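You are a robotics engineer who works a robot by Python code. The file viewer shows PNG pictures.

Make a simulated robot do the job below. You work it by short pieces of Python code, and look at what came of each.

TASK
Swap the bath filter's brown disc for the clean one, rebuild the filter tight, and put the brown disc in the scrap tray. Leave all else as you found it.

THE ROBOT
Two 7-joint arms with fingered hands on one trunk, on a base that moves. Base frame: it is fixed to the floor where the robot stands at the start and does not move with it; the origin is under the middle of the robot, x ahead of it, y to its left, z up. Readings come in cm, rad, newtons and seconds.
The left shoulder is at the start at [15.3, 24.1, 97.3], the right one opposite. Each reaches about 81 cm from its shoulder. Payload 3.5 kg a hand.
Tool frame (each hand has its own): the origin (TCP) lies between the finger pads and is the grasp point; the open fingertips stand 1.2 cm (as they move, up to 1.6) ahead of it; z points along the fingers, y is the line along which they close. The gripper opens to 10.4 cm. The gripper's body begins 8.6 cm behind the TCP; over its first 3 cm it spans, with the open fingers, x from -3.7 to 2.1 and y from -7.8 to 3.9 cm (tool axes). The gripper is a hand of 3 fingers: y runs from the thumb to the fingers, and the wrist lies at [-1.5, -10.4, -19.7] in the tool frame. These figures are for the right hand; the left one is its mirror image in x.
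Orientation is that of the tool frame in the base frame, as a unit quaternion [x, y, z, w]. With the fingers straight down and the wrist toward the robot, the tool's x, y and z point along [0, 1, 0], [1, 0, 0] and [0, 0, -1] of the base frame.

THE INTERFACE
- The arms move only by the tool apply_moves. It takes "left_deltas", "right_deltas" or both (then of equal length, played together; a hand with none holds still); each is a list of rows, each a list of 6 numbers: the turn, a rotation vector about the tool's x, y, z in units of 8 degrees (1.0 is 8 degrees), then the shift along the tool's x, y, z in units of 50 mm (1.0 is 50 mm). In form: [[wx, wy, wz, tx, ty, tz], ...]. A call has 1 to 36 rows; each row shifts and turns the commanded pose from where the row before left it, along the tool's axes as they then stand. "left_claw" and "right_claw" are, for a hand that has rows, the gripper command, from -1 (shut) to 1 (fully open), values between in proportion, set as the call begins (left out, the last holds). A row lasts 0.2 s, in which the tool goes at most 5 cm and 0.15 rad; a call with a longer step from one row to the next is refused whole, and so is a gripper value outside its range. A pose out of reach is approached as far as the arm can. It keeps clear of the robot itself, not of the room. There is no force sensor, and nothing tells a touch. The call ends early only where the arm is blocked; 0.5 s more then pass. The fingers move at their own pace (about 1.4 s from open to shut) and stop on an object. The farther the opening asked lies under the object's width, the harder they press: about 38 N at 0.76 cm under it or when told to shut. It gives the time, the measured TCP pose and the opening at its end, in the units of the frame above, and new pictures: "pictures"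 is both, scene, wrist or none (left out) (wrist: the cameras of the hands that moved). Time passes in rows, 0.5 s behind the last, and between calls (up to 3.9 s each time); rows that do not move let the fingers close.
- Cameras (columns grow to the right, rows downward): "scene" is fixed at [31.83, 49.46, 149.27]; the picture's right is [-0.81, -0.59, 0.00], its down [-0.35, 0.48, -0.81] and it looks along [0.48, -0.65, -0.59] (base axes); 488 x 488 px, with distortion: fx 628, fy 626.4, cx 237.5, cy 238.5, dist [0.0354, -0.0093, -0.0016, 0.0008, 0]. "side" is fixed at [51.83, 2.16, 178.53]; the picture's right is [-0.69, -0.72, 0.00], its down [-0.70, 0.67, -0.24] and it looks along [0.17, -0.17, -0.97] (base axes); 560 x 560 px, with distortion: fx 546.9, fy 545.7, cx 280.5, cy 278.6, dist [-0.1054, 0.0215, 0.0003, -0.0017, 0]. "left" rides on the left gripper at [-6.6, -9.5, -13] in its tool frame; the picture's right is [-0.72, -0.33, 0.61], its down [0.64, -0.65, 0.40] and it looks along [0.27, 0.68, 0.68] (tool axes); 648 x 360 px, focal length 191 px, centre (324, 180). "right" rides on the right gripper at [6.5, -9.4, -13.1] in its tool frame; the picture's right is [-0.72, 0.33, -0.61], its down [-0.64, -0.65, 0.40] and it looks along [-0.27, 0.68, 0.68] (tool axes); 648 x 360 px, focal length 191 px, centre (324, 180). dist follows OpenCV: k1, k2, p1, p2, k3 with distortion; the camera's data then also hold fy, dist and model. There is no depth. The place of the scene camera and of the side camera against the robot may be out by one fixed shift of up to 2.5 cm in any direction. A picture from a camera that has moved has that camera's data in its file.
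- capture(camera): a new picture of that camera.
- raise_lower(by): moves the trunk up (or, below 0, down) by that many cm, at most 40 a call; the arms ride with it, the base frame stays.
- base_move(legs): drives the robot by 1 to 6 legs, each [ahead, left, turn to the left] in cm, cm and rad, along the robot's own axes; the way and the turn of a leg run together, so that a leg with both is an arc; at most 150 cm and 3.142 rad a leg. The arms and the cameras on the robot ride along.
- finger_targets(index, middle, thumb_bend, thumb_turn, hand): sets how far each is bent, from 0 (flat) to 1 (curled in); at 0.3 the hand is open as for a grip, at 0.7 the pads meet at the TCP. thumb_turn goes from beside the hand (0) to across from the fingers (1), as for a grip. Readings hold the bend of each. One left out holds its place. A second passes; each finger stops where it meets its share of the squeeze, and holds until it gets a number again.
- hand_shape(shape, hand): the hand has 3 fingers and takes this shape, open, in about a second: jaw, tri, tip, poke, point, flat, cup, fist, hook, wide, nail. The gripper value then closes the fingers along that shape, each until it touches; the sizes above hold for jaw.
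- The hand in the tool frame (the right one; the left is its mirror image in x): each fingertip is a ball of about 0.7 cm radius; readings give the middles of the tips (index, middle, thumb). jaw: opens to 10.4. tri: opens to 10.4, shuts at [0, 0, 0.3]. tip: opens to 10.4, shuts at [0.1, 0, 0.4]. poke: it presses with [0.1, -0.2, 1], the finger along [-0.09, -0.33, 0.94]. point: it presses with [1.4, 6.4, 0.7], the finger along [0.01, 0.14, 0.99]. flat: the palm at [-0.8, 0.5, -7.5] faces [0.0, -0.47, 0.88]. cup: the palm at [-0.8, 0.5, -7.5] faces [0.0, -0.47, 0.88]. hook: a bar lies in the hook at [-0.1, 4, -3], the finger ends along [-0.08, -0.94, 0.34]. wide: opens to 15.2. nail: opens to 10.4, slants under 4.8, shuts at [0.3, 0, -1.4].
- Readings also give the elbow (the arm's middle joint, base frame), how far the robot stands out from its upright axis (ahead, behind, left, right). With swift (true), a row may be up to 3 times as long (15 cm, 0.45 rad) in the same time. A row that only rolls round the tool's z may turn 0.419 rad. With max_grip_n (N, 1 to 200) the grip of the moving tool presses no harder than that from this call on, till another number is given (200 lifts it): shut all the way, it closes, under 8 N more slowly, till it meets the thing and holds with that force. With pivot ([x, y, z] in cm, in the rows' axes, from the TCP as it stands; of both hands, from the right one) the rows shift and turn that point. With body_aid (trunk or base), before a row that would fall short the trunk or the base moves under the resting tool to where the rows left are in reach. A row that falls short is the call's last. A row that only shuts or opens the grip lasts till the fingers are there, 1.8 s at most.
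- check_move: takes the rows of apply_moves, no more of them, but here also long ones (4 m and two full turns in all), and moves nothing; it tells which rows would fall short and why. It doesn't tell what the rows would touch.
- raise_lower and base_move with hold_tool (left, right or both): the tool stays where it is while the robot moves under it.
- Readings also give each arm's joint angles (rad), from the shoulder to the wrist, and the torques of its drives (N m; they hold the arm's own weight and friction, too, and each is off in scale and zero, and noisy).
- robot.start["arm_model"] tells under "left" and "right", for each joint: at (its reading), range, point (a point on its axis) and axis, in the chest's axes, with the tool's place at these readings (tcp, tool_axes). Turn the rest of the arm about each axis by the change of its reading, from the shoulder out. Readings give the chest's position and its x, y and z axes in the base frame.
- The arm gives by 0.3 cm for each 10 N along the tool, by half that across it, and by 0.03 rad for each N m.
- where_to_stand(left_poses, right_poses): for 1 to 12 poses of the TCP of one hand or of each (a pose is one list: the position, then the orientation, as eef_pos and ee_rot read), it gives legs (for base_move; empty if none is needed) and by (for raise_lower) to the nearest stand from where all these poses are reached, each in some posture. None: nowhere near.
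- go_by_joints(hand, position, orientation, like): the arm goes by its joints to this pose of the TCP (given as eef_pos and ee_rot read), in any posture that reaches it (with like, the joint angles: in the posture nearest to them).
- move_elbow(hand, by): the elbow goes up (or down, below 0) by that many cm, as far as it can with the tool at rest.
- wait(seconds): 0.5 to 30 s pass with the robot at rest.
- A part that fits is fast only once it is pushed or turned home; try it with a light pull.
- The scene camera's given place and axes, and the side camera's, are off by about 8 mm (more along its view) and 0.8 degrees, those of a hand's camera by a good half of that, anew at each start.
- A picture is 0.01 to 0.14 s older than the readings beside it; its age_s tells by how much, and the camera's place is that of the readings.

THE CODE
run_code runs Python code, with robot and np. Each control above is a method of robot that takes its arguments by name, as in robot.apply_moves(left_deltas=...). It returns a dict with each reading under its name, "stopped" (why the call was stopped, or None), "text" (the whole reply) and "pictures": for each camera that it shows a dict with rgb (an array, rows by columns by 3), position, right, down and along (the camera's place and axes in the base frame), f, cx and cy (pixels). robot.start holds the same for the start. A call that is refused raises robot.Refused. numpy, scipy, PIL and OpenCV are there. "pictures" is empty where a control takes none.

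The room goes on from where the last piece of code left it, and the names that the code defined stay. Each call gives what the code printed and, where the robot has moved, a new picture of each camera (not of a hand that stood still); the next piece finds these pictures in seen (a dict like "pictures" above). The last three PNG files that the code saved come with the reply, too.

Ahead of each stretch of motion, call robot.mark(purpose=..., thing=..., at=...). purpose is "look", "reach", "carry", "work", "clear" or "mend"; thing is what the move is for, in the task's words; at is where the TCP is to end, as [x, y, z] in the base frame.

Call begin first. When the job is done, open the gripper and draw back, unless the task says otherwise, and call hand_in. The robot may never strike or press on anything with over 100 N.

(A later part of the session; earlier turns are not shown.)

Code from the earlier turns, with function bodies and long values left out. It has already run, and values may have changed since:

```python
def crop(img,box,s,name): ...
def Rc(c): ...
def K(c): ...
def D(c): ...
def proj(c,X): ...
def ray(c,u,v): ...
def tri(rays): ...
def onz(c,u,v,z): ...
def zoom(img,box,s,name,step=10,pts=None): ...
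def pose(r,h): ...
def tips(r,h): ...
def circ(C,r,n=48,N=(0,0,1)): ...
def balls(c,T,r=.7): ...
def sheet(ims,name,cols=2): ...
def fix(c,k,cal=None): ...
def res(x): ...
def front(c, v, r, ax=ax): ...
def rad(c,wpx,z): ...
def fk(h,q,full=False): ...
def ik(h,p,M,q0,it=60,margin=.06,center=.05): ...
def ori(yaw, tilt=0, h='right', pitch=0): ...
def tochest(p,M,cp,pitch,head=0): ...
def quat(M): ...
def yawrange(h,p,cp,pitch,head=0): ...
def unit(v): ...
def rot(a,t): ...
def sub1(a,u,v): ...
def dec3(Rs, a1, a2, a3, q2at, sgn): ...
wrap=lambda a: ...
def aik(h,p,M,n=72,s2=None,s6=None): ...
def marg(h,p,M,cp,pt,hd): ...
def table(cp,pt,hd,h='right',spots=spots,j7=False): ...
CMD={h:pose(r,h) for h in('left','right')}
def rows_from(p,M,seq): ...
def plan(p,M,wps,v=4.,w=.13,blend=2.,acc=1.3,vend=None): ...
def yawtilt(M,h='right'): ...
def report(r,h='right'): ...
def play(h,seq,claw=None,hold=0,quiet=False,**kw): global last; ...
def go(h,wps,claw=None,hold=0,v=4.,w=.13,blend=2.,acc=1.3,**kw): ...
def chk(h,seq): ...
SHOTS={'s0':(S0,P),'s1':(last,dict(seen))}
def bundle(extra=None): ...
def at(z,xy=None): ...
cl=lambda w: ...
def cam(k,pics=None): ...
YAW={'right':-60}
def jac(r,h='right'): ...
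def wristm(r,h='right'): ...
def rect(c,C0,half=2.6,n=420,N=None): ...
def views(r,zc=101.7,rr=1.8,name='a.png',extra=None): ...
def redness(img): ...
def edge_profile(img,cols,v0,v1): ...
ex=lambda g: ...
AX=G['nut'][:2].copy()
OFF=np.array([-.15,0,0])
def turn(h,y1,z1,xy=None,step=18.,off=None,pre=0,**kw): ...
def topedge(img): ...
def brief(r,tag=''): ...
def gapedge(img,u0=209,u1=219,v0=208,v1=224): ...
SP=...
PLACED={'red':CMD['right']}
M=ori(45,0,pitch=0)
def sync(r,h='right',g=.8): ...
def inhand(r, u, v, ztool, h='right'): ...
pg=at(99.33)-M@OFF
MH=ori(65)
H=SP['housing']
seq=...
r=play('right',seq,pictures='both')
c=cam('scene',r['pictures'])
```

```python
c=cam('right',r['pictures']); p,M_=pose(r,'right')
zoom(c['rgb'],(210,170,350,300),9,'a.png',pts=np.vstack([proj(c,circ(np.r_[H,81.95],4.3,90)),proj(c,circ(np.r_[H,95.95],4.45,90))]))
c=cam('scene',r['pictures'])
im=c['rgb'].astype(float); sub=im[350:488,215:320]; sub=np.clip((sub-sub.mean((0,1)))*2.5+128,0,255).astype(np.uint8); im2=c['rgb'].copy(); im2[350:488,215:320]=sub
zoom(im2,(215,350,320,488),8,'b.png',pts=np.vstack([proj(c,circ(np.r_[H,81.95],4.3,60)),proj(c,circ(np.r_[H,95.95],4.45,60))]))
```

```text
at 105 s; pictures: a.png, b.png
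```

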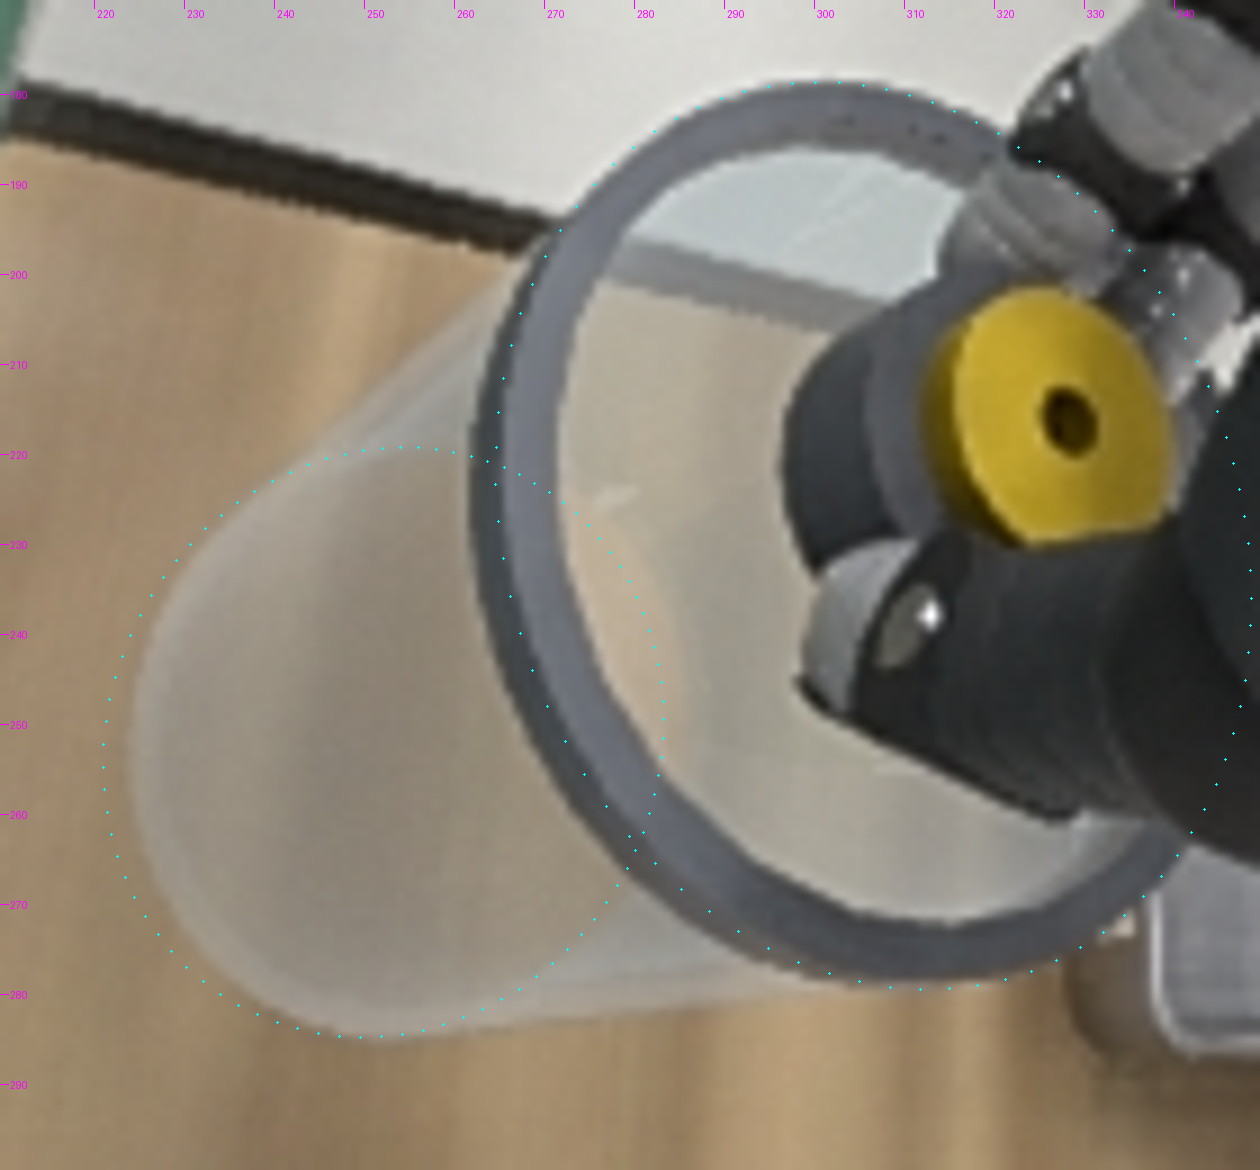

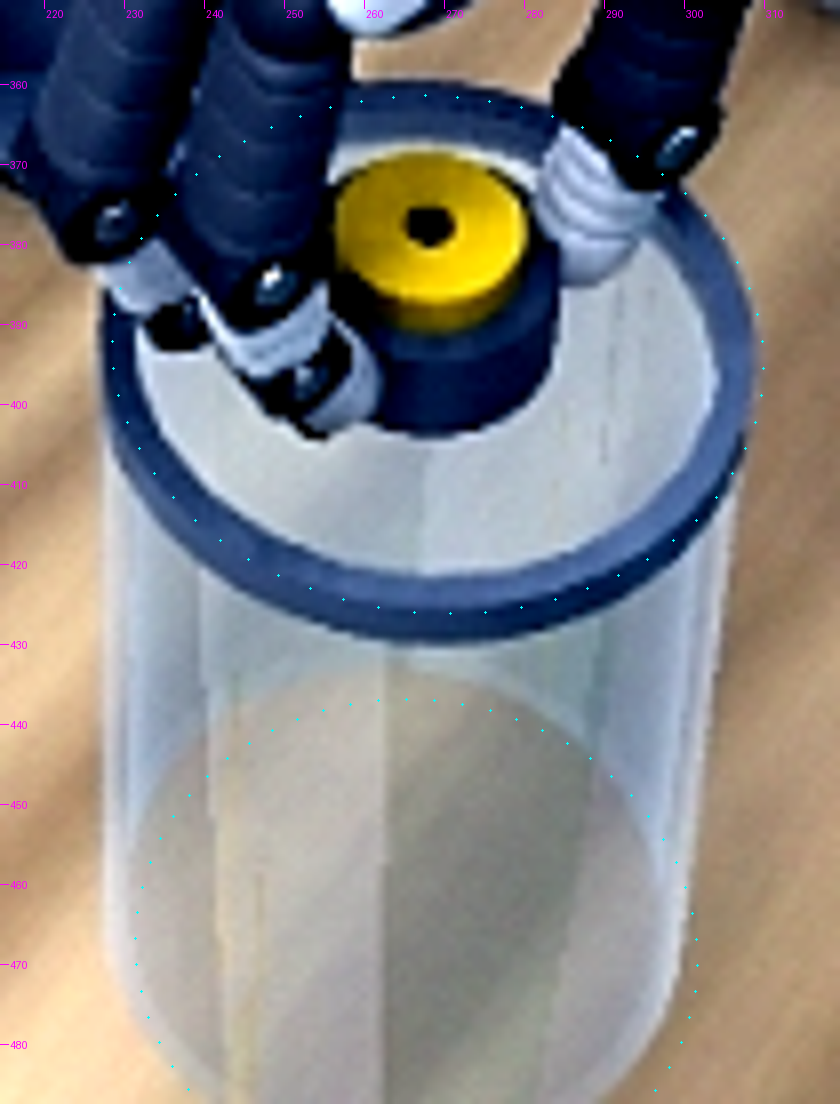

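```python
r=go('right',[(np.r_[H,95.2],None)],v=.6,pictures='both'); SHOTS['h4']=(r,dict(r['pictures'])); PLACED['housing']=CMD['right']
robot.mark(purpose='clear',thing='housing',at=list(np.r_[H,100]))
r=play('right',[],claw=cl(5.0),hold=1,pictures='both',quiet=True); SHOTS['h5']=(r,dict(r['pictures']))
ims=[zoom(SHOTS[n][1]['right']['rgb'],(210,170,350,300),4,None) for n in('h3','h4','h5')]+[zoom(SHOTS[n][1]['scene']['rgb'],(210,350,330,488),4,None) for n in('h3','h4','h5')]
sheet(ims,'a.png',3)
robot.mark(purpose='reach',thing='black nut',at=list(at(96.15)))
M=ori(-60); pg=at(96.15)-M@OFF
seq=plan(*CMD['right'],[(np.r_[H,103],MH,2.5),((66,3,107),ori(5)),(pg+[0,0,10.5],ori(-55)),(pg+[0,0,3],M,2.5),(pg,M,1.2)],blend=2.5)
chk('right',seq)
for p_,M_ in seq: print(p_.round(1),yawtilt(M_)[0],end='; ')
```

```text
t 106.5 stop None pos [57.65 11.04 95.28] ytp (np.float64(64.82), np.float64(0.05), np.float64(0.22)) err [0.15 0.04 0.08] [ 0.22 -0.05 -0.18] w 2.46
  tips [[0.61, 1.85, 0.33], [-1.2, 1.85, 0.48], [0.1, -2.26, 0.29]] bend [0.6, 0.61, 0.59, 1.0]
  q [2.004, 0.267, -1.887, 2.121, 1.115, -0.777, 0.981] tq [11.34, 0.21, 6.36, -0.42, -0.47, 0.44, 0.12] el [57.52, -25.47, 123.92] chest [26.45, 3.99, 117.04]
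27 every row is in reach
right fingertips at the last pose, as now bent (base frame): [[78.5, -7.2, 95.8], [77.0, -7.9, 95.8], [74.7, -1.7, 95.9]]
[57.5 11.  96.1] 65.0; [57.5 11.  98.2] 65.0; [ 57.5  11.  100.7] 64.99; [ 57.7  10.8 102.5] 63.68; [ 58.4  10.2 103.4] 58.8; [ 59.4   9.2 103.9] 51.5; [ 60.4   8.2 104.4] 44.19; [ 61.5   7.3 104.9] 36.88; [ 62.5   6.3 105.4] 29.56; [ 63.6   5.3 105.8] 22.25; [ 64.6   4.3 106.3] 14.94; [ 65.6   3.4 106.8] 7.63; [ 66.8   2.4 107. ] 0.31; [ 68.1   1.5 106.9] -7.0; [ 69.4   0.6 106.9] -14.31; [ 70.6  -0.4 106.8] -21.62; [ 71.9  -1.3 106.8] -28.94; [ 73.2  -2.2 106.8] -36.25; [ 74.4  -3.1 106.7] -43.56; [ 75.7  -4.  106.7] -50.7; [ 76.3  -4.5 105.7] -54.9; [ 76.4  -4.6 103.7] -56.99; [ 76.4  -4.6 101.2] -58.63; [76.4 -4.6 99.3] -59.71; [76.4 -4.6 98.1] -59.98; [76.4 -4.6 96.9] -60.0; [76.4 -4.6 96.2] -60.0;
at 108 s; pictures: scene, right, side, a.png
```

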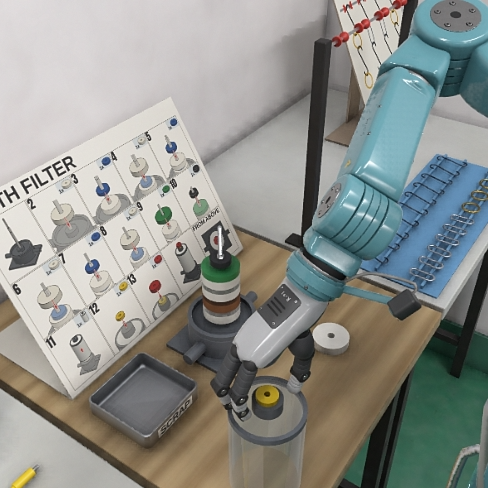

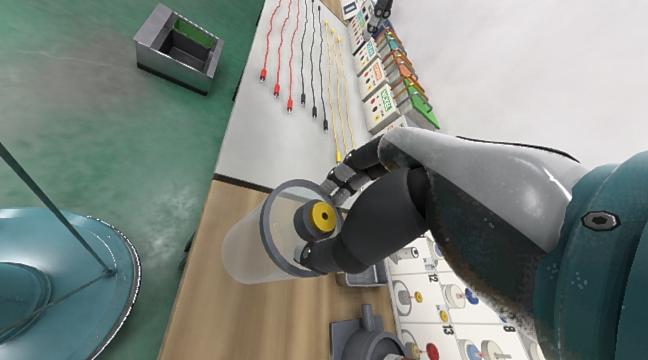

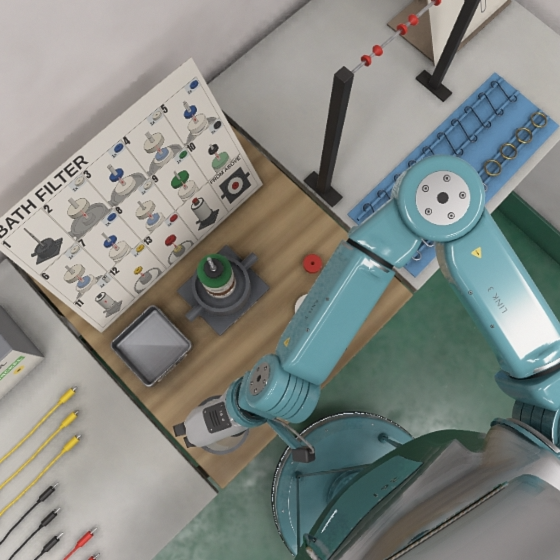

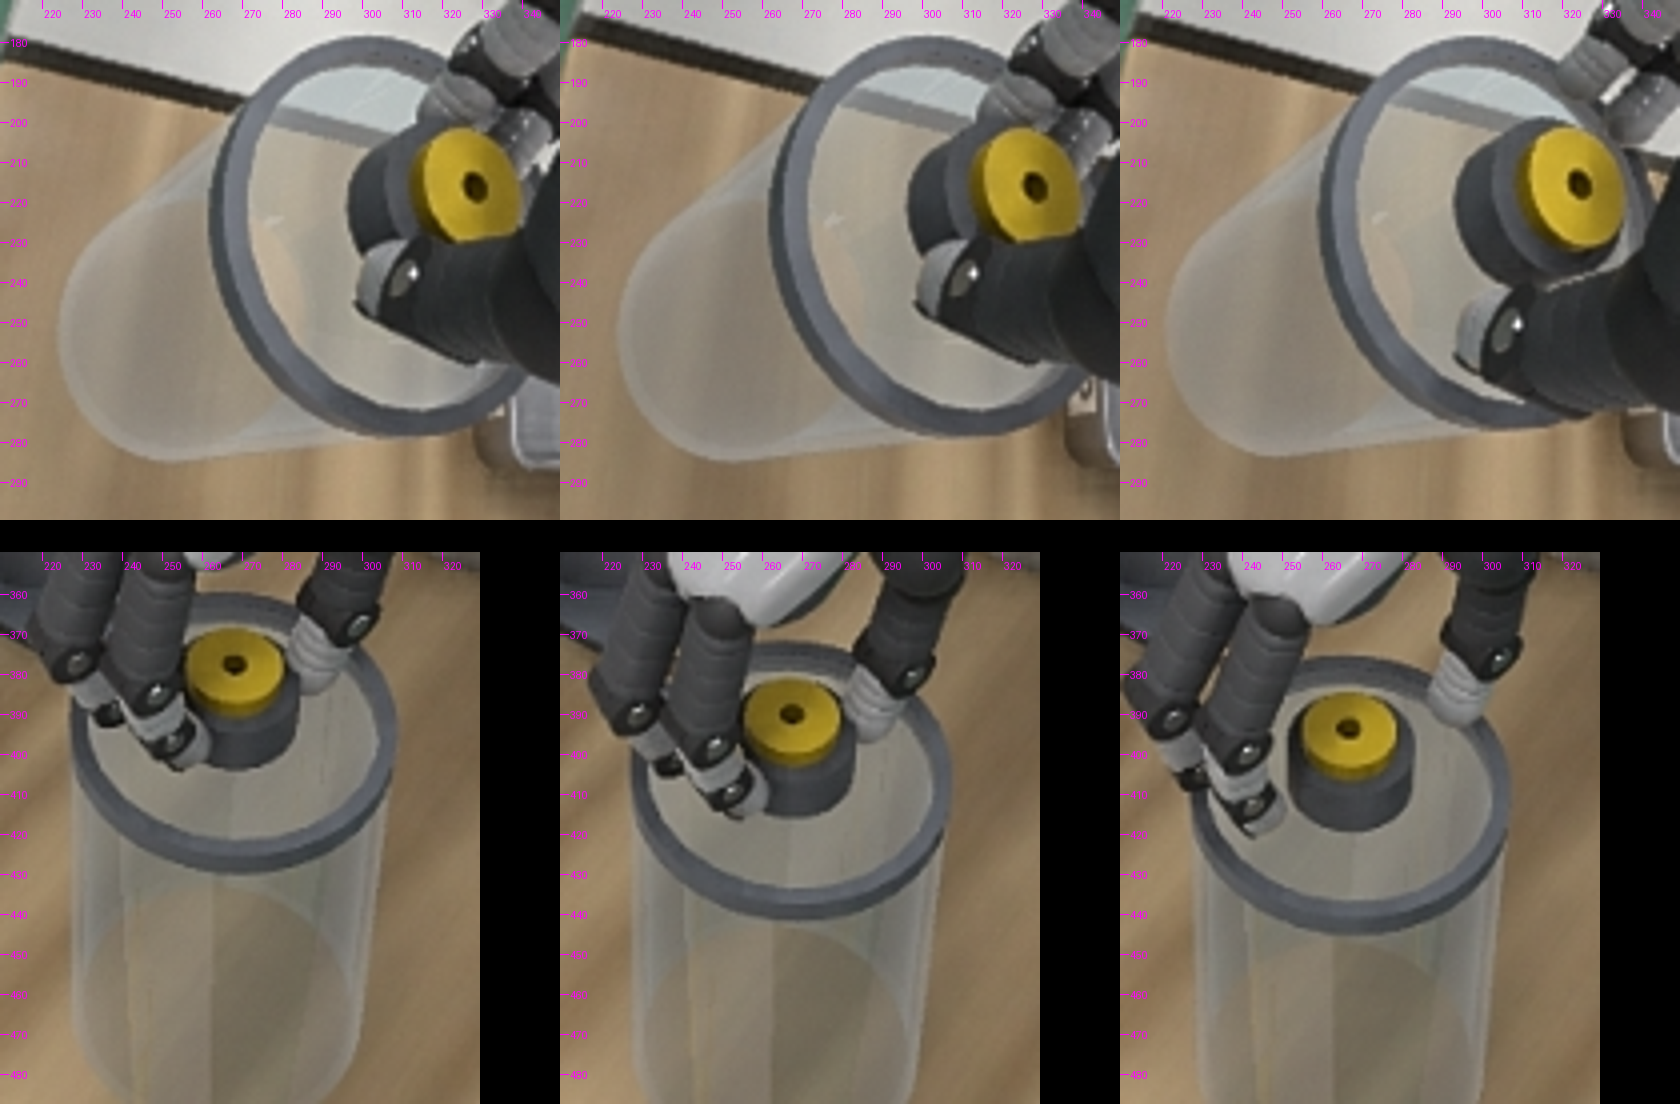

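```python
r=play('right',seq,pictures='both'); YAW['right']=-60; SHOTS['b0']=(r,dict(r['pictures']))
views(r,96.25,1.5,extra=np.vstack([circ(t,.68,16,t-cam('right',r['pictures'])['position']) for t in tips(r,'right')]+[[at(101.4)]]))
```

```text
t 113.8 stop None pos [76.42 -4.7  96.18] ytp (np.float64(-60.09), np.float64(-0.05), np.float64(-0.25)) err [-0.   -0.12  0.03] [ 0.19  0.17 -0.09] w 4.99
  tips [[0.59, 3.23, 0.39], [-1.09, 3.2, 0.4], [-0.09, -3.31, 0.29]] bend [0.51, 0.51, 0.51, 1.0]
  q [2.07, 0.066, -2.077, 1.419, 1.517, -1.602, 2.316] tq [14.6, 0.72, 4.56, -1.31, -0.38, -0.49, 0.06] el [57.56, -19.43, 125.33] chest [26.46, 3.94, 116.97]
at 114 s; pictures: scene, right, side, a.png
```

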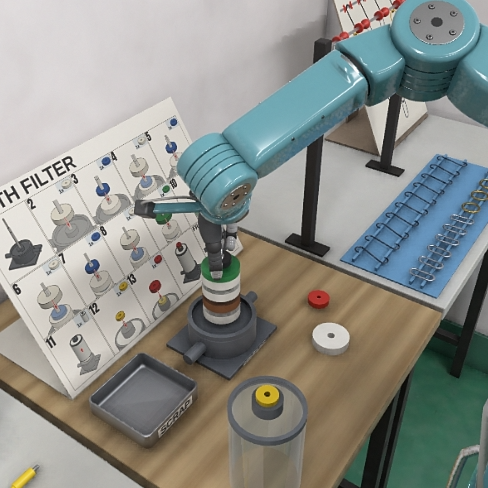

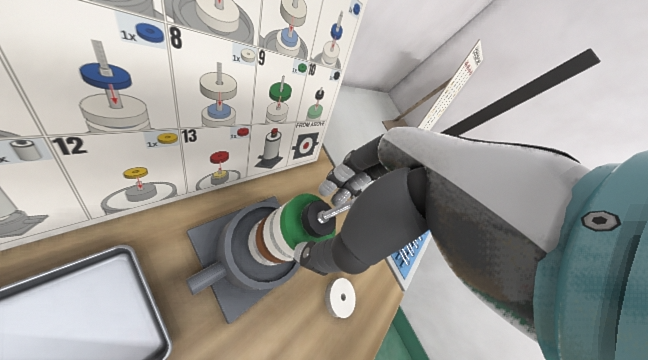

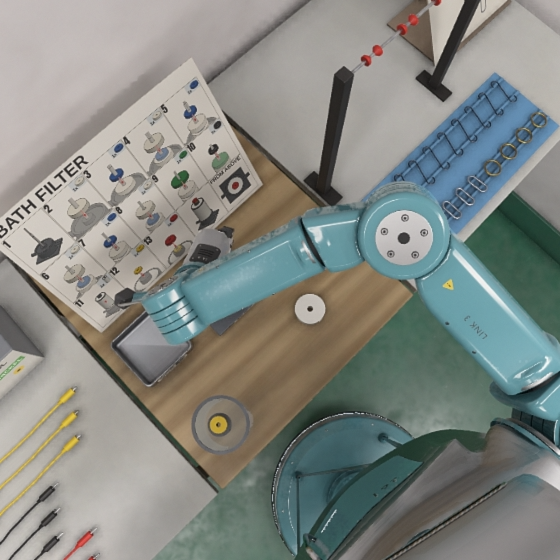

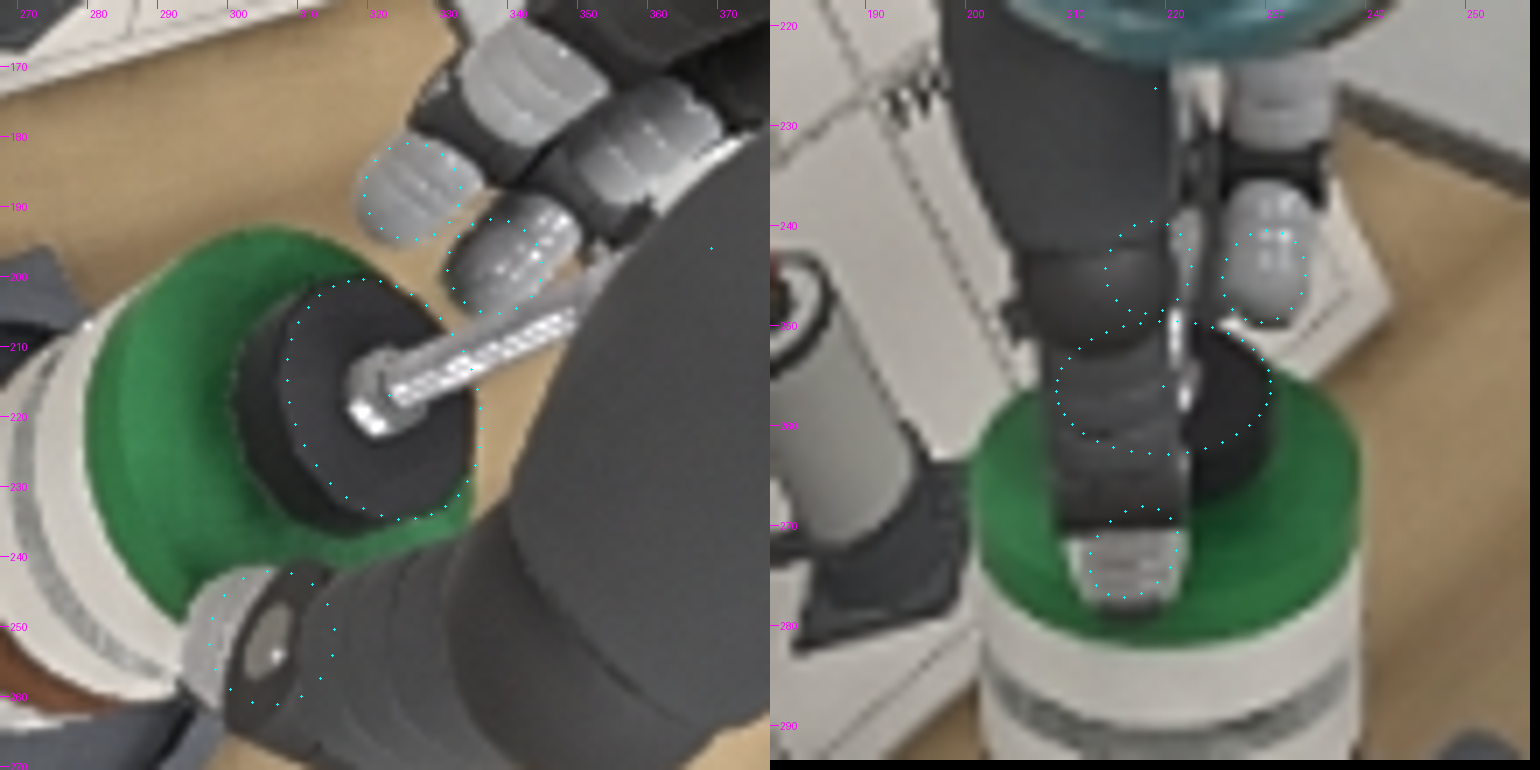

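```python
robot.mark(purpose='work',thing='unscrew the black nut',at=list(at(96.15)))
zg=96.1
r=turn('right',120,zg+.15,step=14,pre=4,claw=-1,max_grip_n=26,pictures='both',quiet=True); NB=1; brief(r,'turn 1'); r1=r
zg+=.06
r=turn('right',-60,zg,step=21,pre=2,claw=cl(4.5),pictures='both',quiet=True); brief(r,'back')
def blackedge(img):
    g=img.astype(float)[262:274,224:228,1].mean(1); lo=g[:3].mean(); hi=g[-2:].mean(); return round(273.5-np.clip((g-lo)/(hi-lo),0,1).sum(),2)
print(blackedge(SHOTS['b0'][1]['scene']['rgb']),blackedge(r['pictures']['scene']['rgb']))
views(r1,96.2,1.5,name='a.png'); views(r,96.25,1.5,name='b.png')
```

```text
turn 1 t 119.2 z 96.31 err [-0.09  0.01  0.06] yaw 120.13 w 1.87 m [-0.97  0.79 -0.4 ] tq1 14.77 [[0.63, 1.62, 0.37], [-1.18, 1.6, 0.39], [0.1, -2.08, 0.3]]
back t 123.3 z 96.27 err [0.06 0.02 0.11] yaw -59.98 w 4.44 m [-0.63 -0.02  0.05] tq1 14.43 [[0.58, 2.98, 0.41], [-1.16, 3.01, 0.33], [-0.04, -3.08, 0.3]]
269.11 268.24
at 123 s; pictures: scene, right, side, a.png, b.png
```

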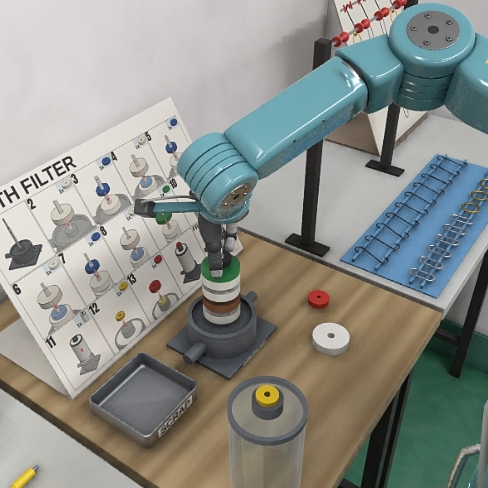

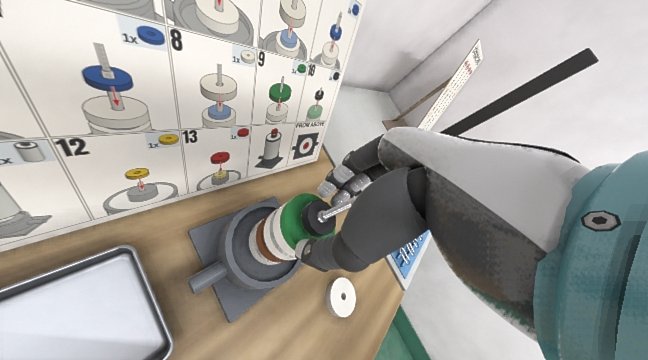

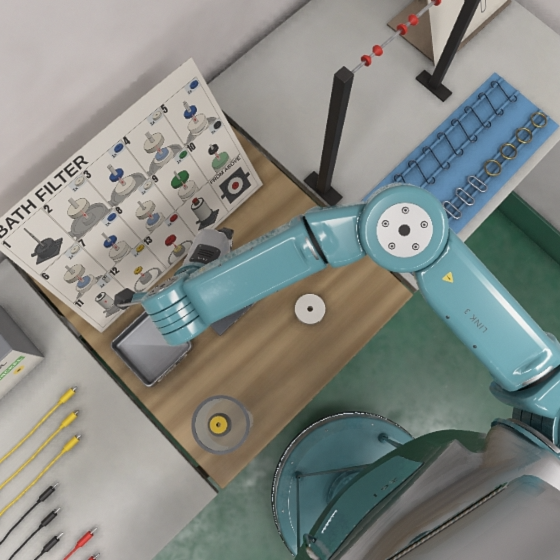

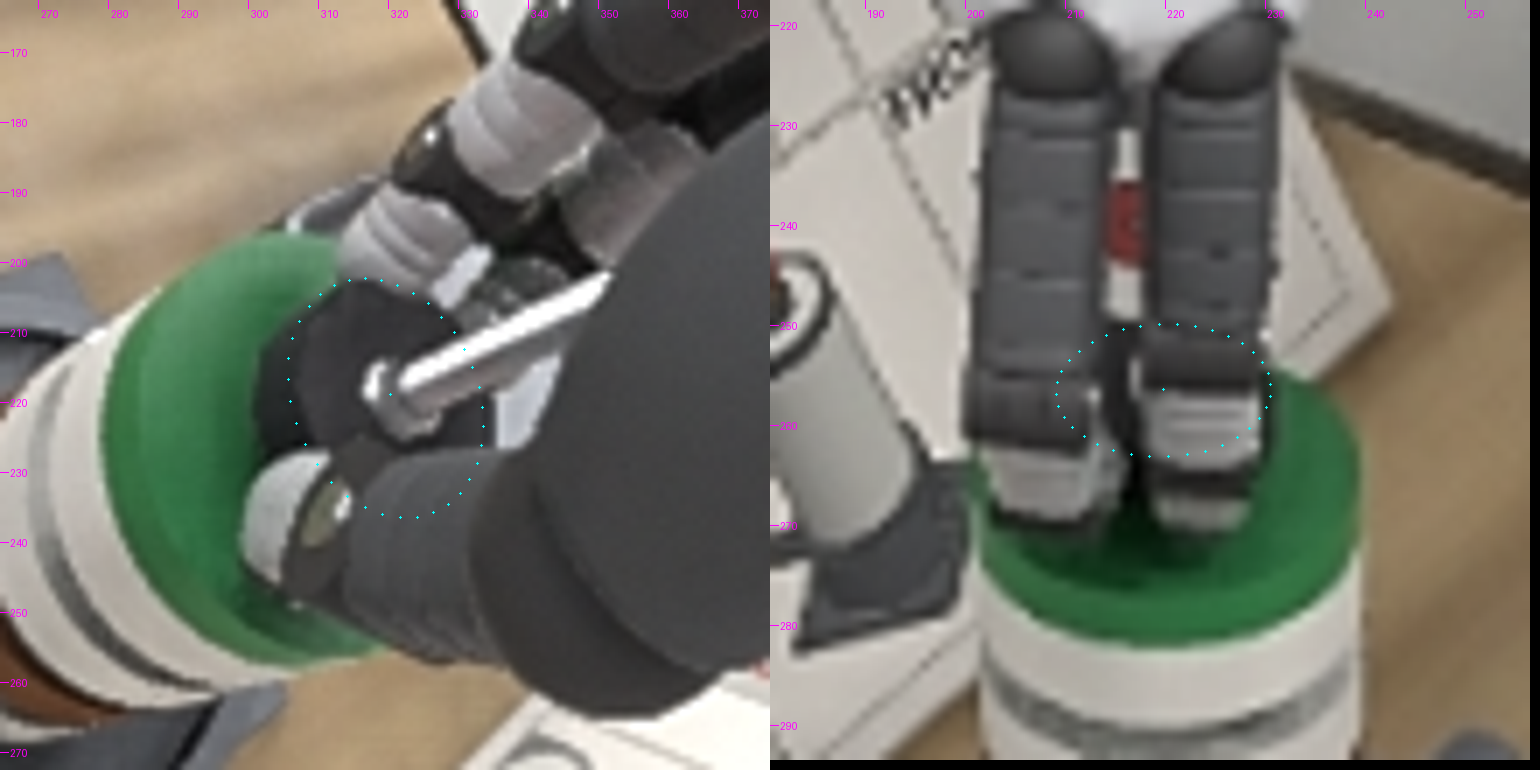

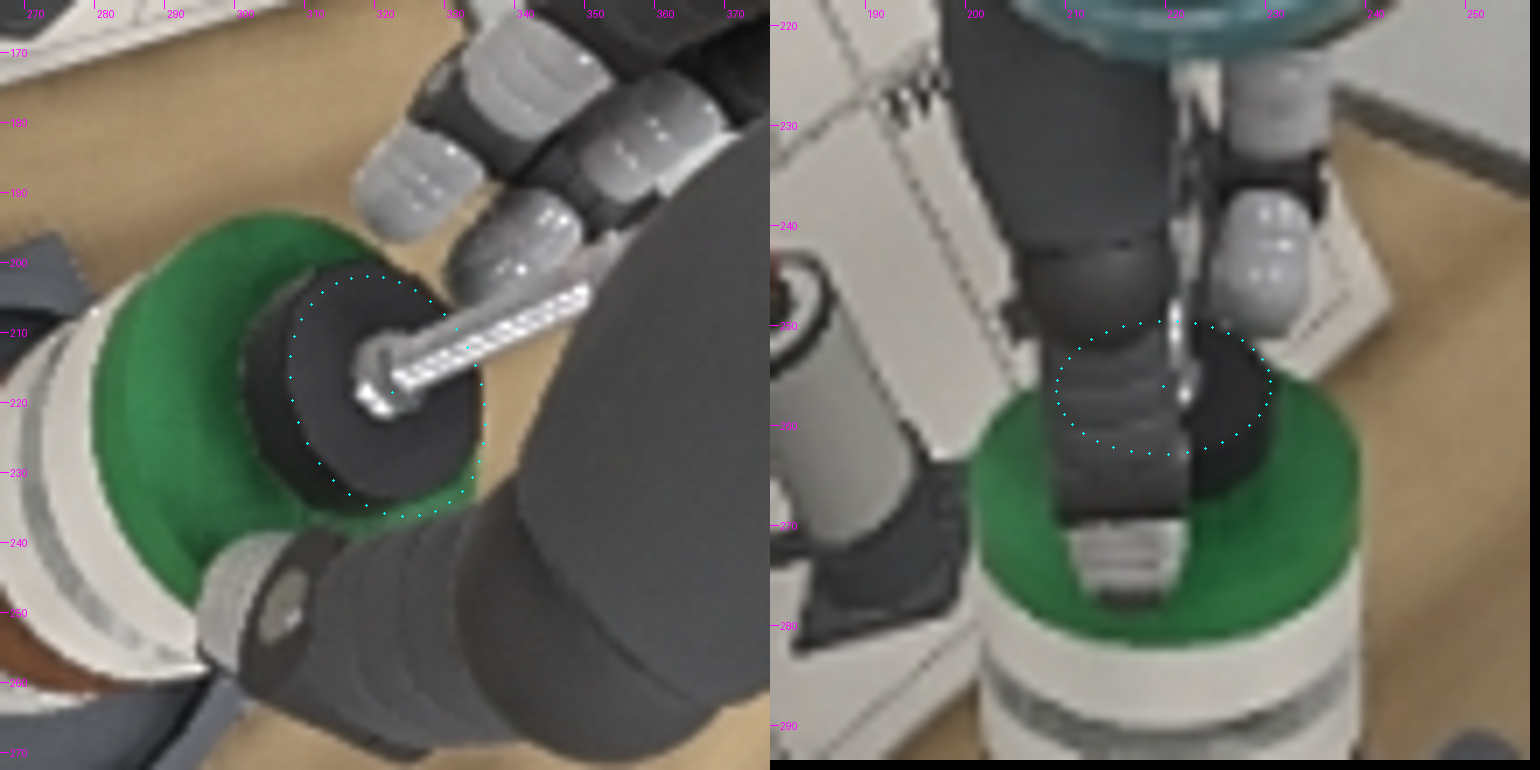

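```python
def blackedge(img):
    g=img.astype(float)[256:274,224:228,1].mean(1); k=np.argmin(g[2:12])+2; g=g[k:]; lo=g[0]; hi=g[-2:].mean(); return round(273.5-np.clip((g-lo)/(hi-lo),0,1).sum(),2)
for i in range(7):
    r=turn('right',120,zg+.65,step=18,pre=3,claw=-1,max_grip_n=14,pictures='both',quiet=True); NB+=1; brief(r,'turn %d'%NB)
    if r['stopped'] or r['right_joint torques'][0]<16.6 or r['right_eef_pos'][2]>zg+.55 or NB>=8: break
    zg+=.075
    rb=turn('right',-60,zg,step=21,pre=2,claw=cl(4.5),pictures='both',quiet=True); brief(rb,'back'); print('edge',blackedge(rb['pictures']['scene']['rgb']))
views(rb,zg+.05,1.5,name='a.png'); views(r,zg+.15,1.5,name='b.png')
```

```text
turn 2 t 127.7 z 96.42 err [-0.1  -0.07 -0.39] yaw 120.02 w 2.2 m [-1.71  1.   -0.36] tq1 18.69 [[0.63, 1.71, 0.29], [-1.09, 1.89, 0.42], [-0.04, -2.09, 0.41]]
back t 131.7 z 96.28 err [-0.19 -0.    0.05] yaw -60.45 w 4.38 m [-0.67  0.05  0.01] tq1 14.25 [[0.51, 2.9, 0.42], [-1.11, 3.05, 0.37], [-0.03, -3.07, 0.27]]
edge 267.72
turn 3 t 135.6 z 96.5 err [ 0.02 -0.15 -0.39] yaw 119.8 w 2.33 m [-1.84  1.28 -0.55] tq1 18.56 [[0.64, 1.84, 0.4], [-1.12, 1.85, 0.37], [-0.09, -1.89, 0.35]]
back t 139.7 z 96.34 err [-0.07 -0.09  0.03] yaw -60.09 w 4.45 m [-0.68  0.12  0.01] tq1 14.09 [[0.6, 2.89, 0.41], [-1.06, 2.94, 0.37], [0.0, -3.07, 0.32]]
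edge 267.72
turn 4 t 144.0 z 96.66 err [ 0.08 -0.06 -0.3 ] yaw 120.13 w 2.24 m [-1.45  1.3  -0.59] tq1 18.35 [[0.62, 1.93, 0.44], [-1.06, 1.77, 0.41], [-0.12, -2.01, 0.26]]
back t 148.0 z 96.52 err [-0.19 -0.02  0.13] yaw -60.34 w 4.37 m [-0.62  0.05  0.1 ] tq1 13.84 [[0.56, 2.99, 0.37], [-1.03, 2.88, 0.44], [0.02, -3.1, 0.25]]
edge 267.57
turn 5 t 151.8 z 96.64 err [ 0.11 -0.09 -0.4 ] yaw 119.66 w 2.32 m [-1.4   1.55 -0.72] tq1 18.39 [[0.6, 2.02, 0.48], [-1.06, 1.9, 0.42], [-0.09, -2.0, 0.29]]
back t 155.8 z 96.49 err [-0.14 -0.05  0.03] yaw -60.34 w 4.4 m [-0.62  0.16 -0.06] tq1 14.36 [[0.63, 3.0, 0.42], [-1.11, 2.93, 0.46], [0.03, -2.99, 0.35]]
edge 267.33
turn 6 t 159.7 z 96.82 err [ 0.14 -0.22 -0.29] yaw 119.8 w 2.11 m [-0.83  1.5  -0.71] tq1 19.05 [[0.55, 1.87, 0.37], [-1.23, 1.76, 0.36], [-0.14, -1.95, 0.28]]
back t 163.7 z 96.67 err [-0.14 -0.22  0.13] yaw -60.34 w 4.32 m [-0.62  0.17 -0.08] tq1 14.25 [[0.56, 3.04, 0.39], [-1.11, 3.01, 0.43], [0.02, -3.07, 0.29]]
edge 267.13
turn 7 t 167.5 z 96.92 err [ 0.19 -0.03 -0.27] yaw 119.66 w 2.13 m [-0.8   1.53 -0.74] tq1 18.74 [[0.57, 1.86, 0.37], [-1.1, 1.75, 0.5], [-0.19, -2.05, 0.29]]
back t 171.5 z 96.66 err [-0.31 -0.2   0.05] yaw -59.98 w 4.39 m [-0.61  0.    0.1 ] tq1 13.74 [[0.65, 3.0, 0.36], [-1.12, 2.99, 0.36], [0.05, -2.95, 0.33]]
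edge 266.38
turn 8 t 175.4 z 97.34 err [ 0.02 -0.17  0.08] yaw 119.91 w 2.32 m [-0.42  1.08 -0.4 ] tq1 15.33 [[0.6, 1.94, 0.38], [-1.24, 1.7, 0.36], [-0.09, -1.95, 0.29]]
at 175 s; pictures: scene, right, side, a.png, b.png
```

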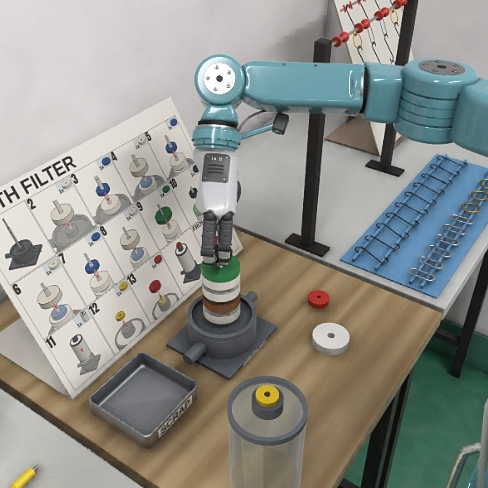

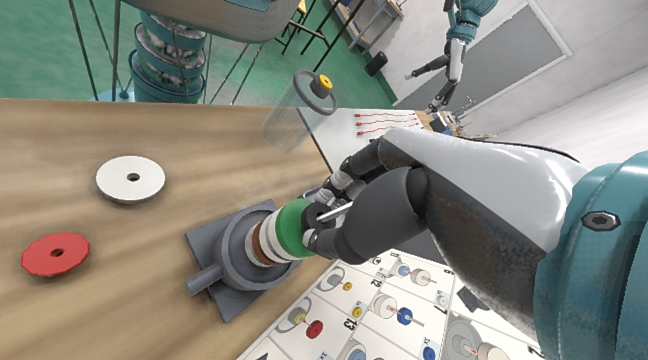

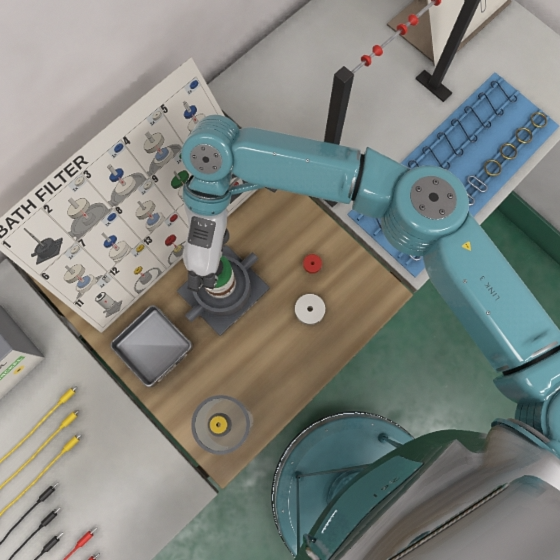

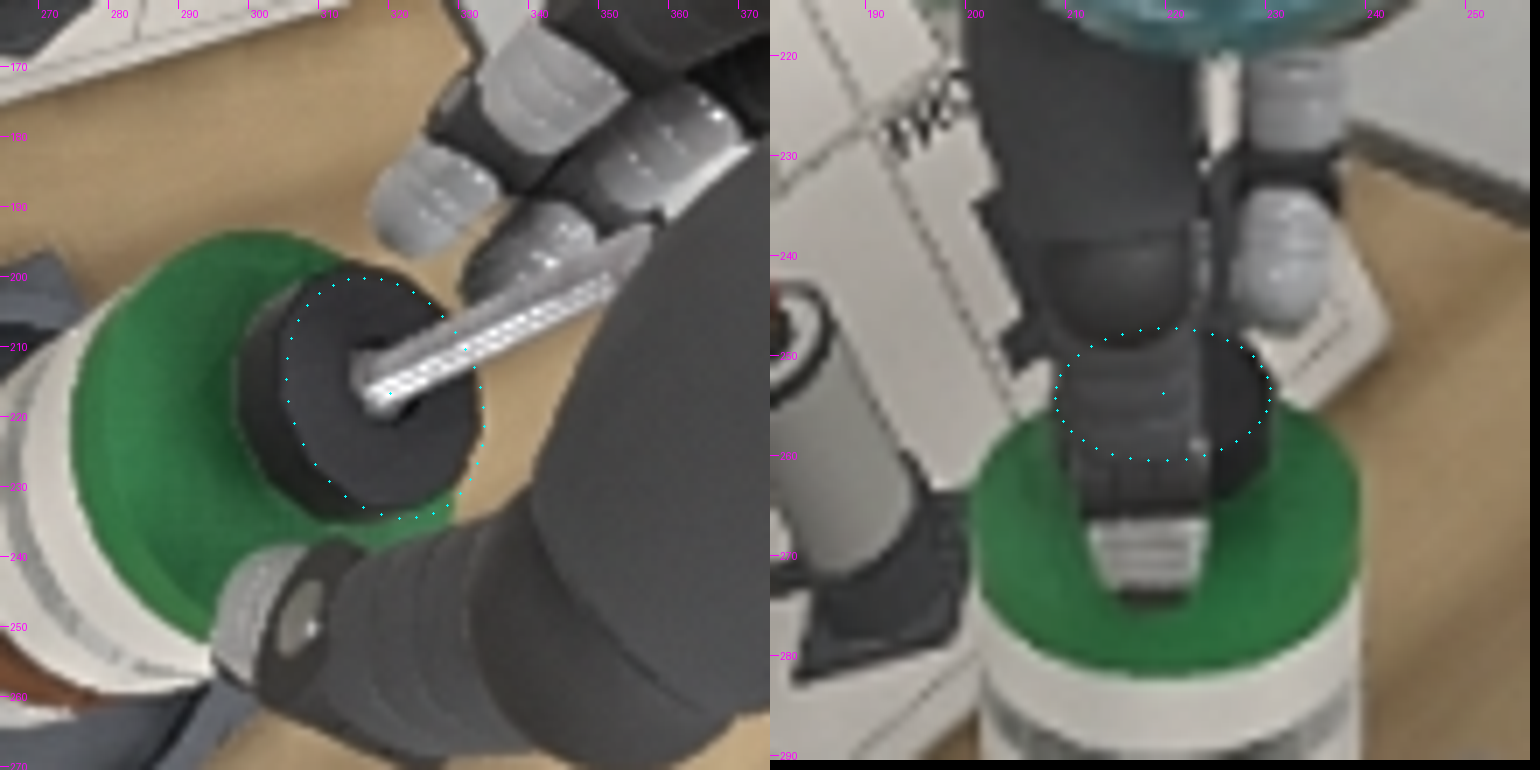

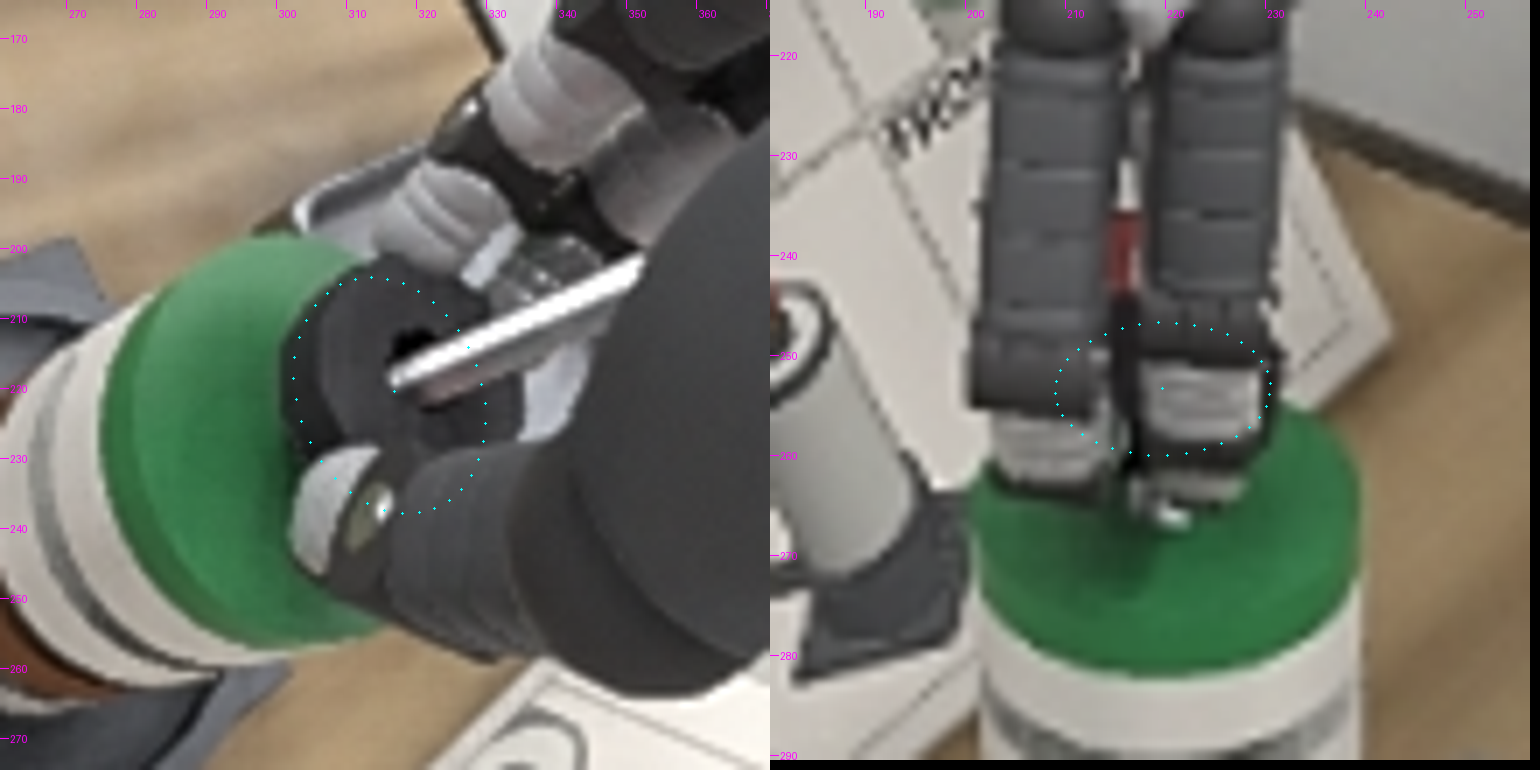

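```python
SP['black']=np.array([61.5,-23.]); ZT=80.05
robot.mark(purpose='carry',thing='black nut to a free spot on the bench',at=[61.5,-23,81.5])
sync(r,g=.5); p0=at(97.3)-ori(120)@np.array([-.05,0,0])
r=go('right',[(np.r_[p0[:2],98.3],None,1.),(np.r_[p0[:2],106],None,1.6),((68,-13,104.5),ori(85)),(np.r_[SP['black'],91],ori(65)),(np.r_[SP['black'],84],ori(65),2.5),(np.r_[SP['black'],81.45],ori(65),.9)],blend=2.2,pictures='both')
SHOTS['b1']=(r,dict(r['pictures']))
c=cam('scene',r['pictures']); u,v=proj(c,np.r_[SP['black'],81.5])[0]
ims=[zoom(c['rgb'],(int(u-35),int(v-35),int(u+35),int(v+35)),10,None,pts=np.vstack([proj(c,circ(np.r_[SP['black'],81.55],1.5))])),zoom(r['pictures']['right']['rgb'],(285,180,355,250),10,None)]
sheet(ims,'a.png')
zoom(c['rgb'],(180,210,260,350),8,'b.png')
zoom(r['pictures']['side']['rgb'],(170,235,260,325),10,'c.png')
```

```text
t 180.5 stop None pos [ 61.3  -23.1   81.57] ytp (np.float64(65.18), np.float64(0.07), np.float64(0.34)) err [-0.2  -0.1   0.12] [ 0.34 -0.07  0.18] w 2.36
  tips [[0.6, 1.94, 0.38], [-1.18, 1.68, 0.28], [0.04, -2.12, 0.32]] bend [0.61, 0.63, 0.6, 1.0]
  q [1.494, 1.321, -1.845, 2.012, 1.703, -0.571, -0.661] tq [5.21, 1.28, 3.86, 1.35, -0.14, 0.29, 0.06] el [38.42, -48.29, 113.57] chest [26.44, 4.0, 116.85]
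Traceback (most recent call last):
  File "code46", line 11, in <module>
    zoom(r['pictures']['side']['rgb'],(170,235,260,325),10,'c.png')
         ~~~~~~~~~~~~~^^^^^^^^
KeyError: 'side'
at 181 s; pictures: scene, right, side, a.png, b.png
```

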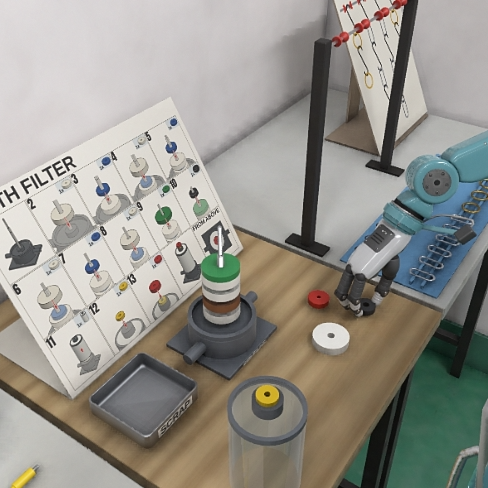

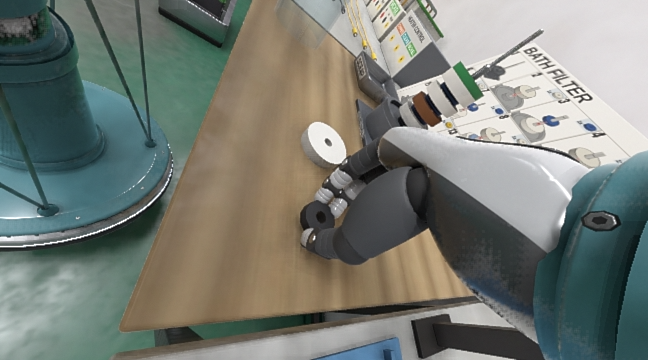

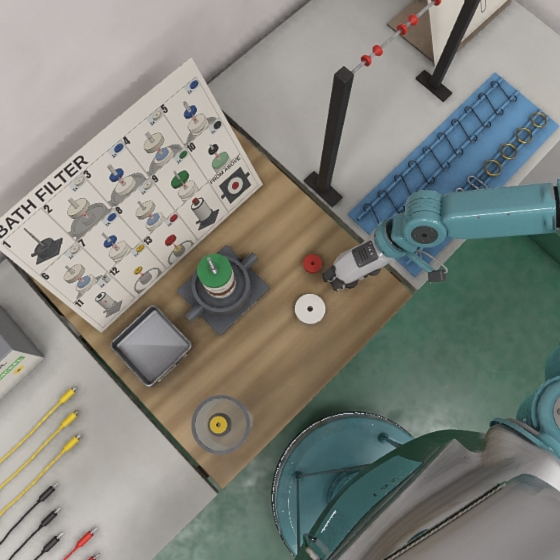

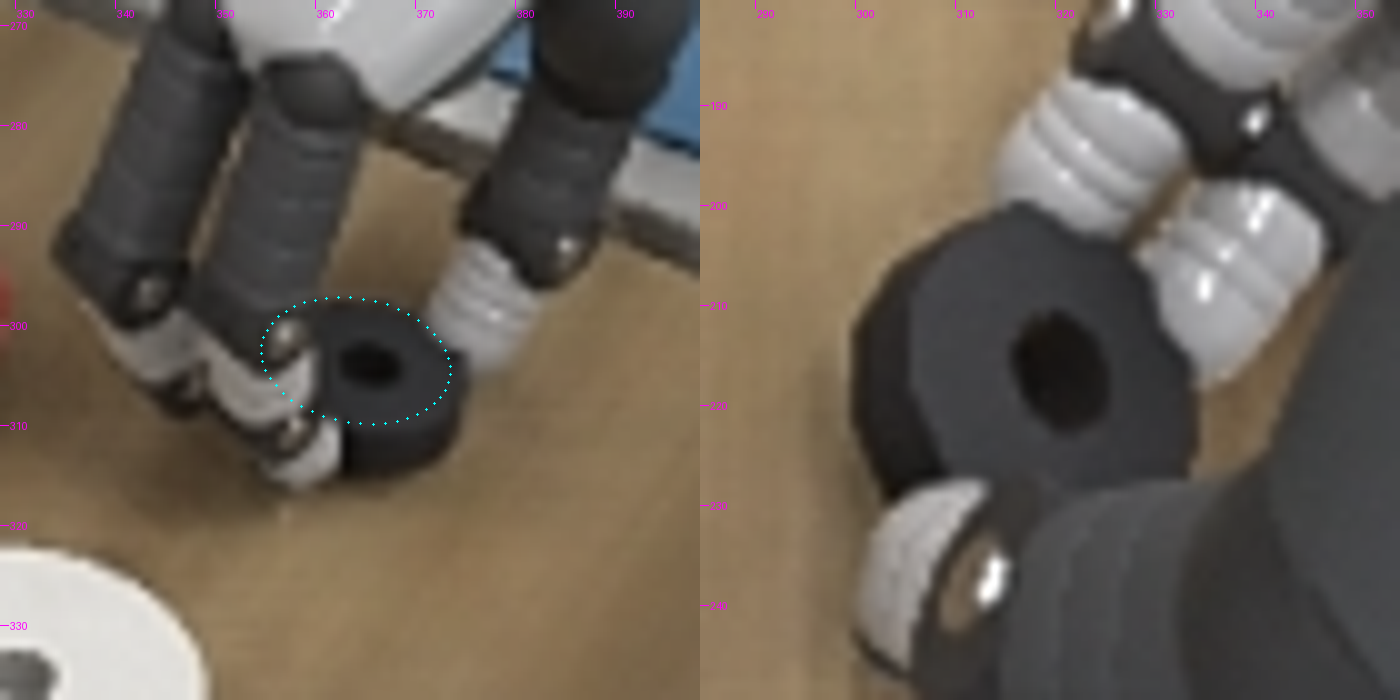

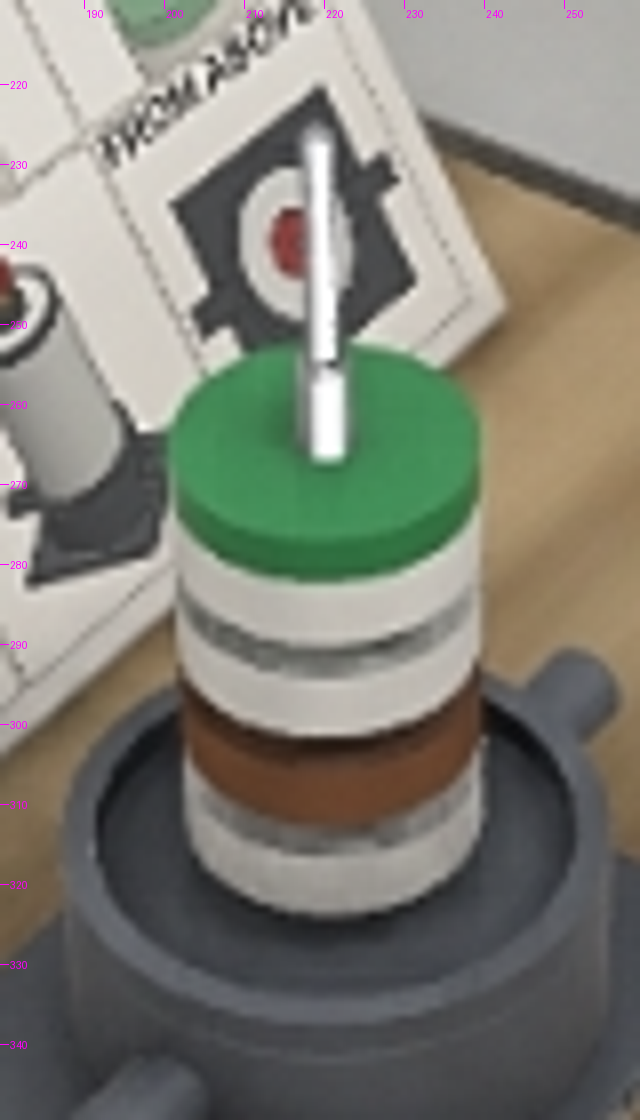

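```python
c=cam('right',r['pictures'])
zoom(c['rgb'],(360,20,550,135),8,'a.png')
zoom(SHOTS['b0'][1]['right']['rgb'],(305,195,355,235),24,'b.png')
sd=robot.capture(camera='side'); print(sd.keys())
zoom(seen['side']['rgb'],(180,240,250,310),14,'c.png')
```

```text
dict_keys(['stopped', 'text', 'taken', 'pictures'])
at 181 s; pictures: a.png, b.png, c.png
```

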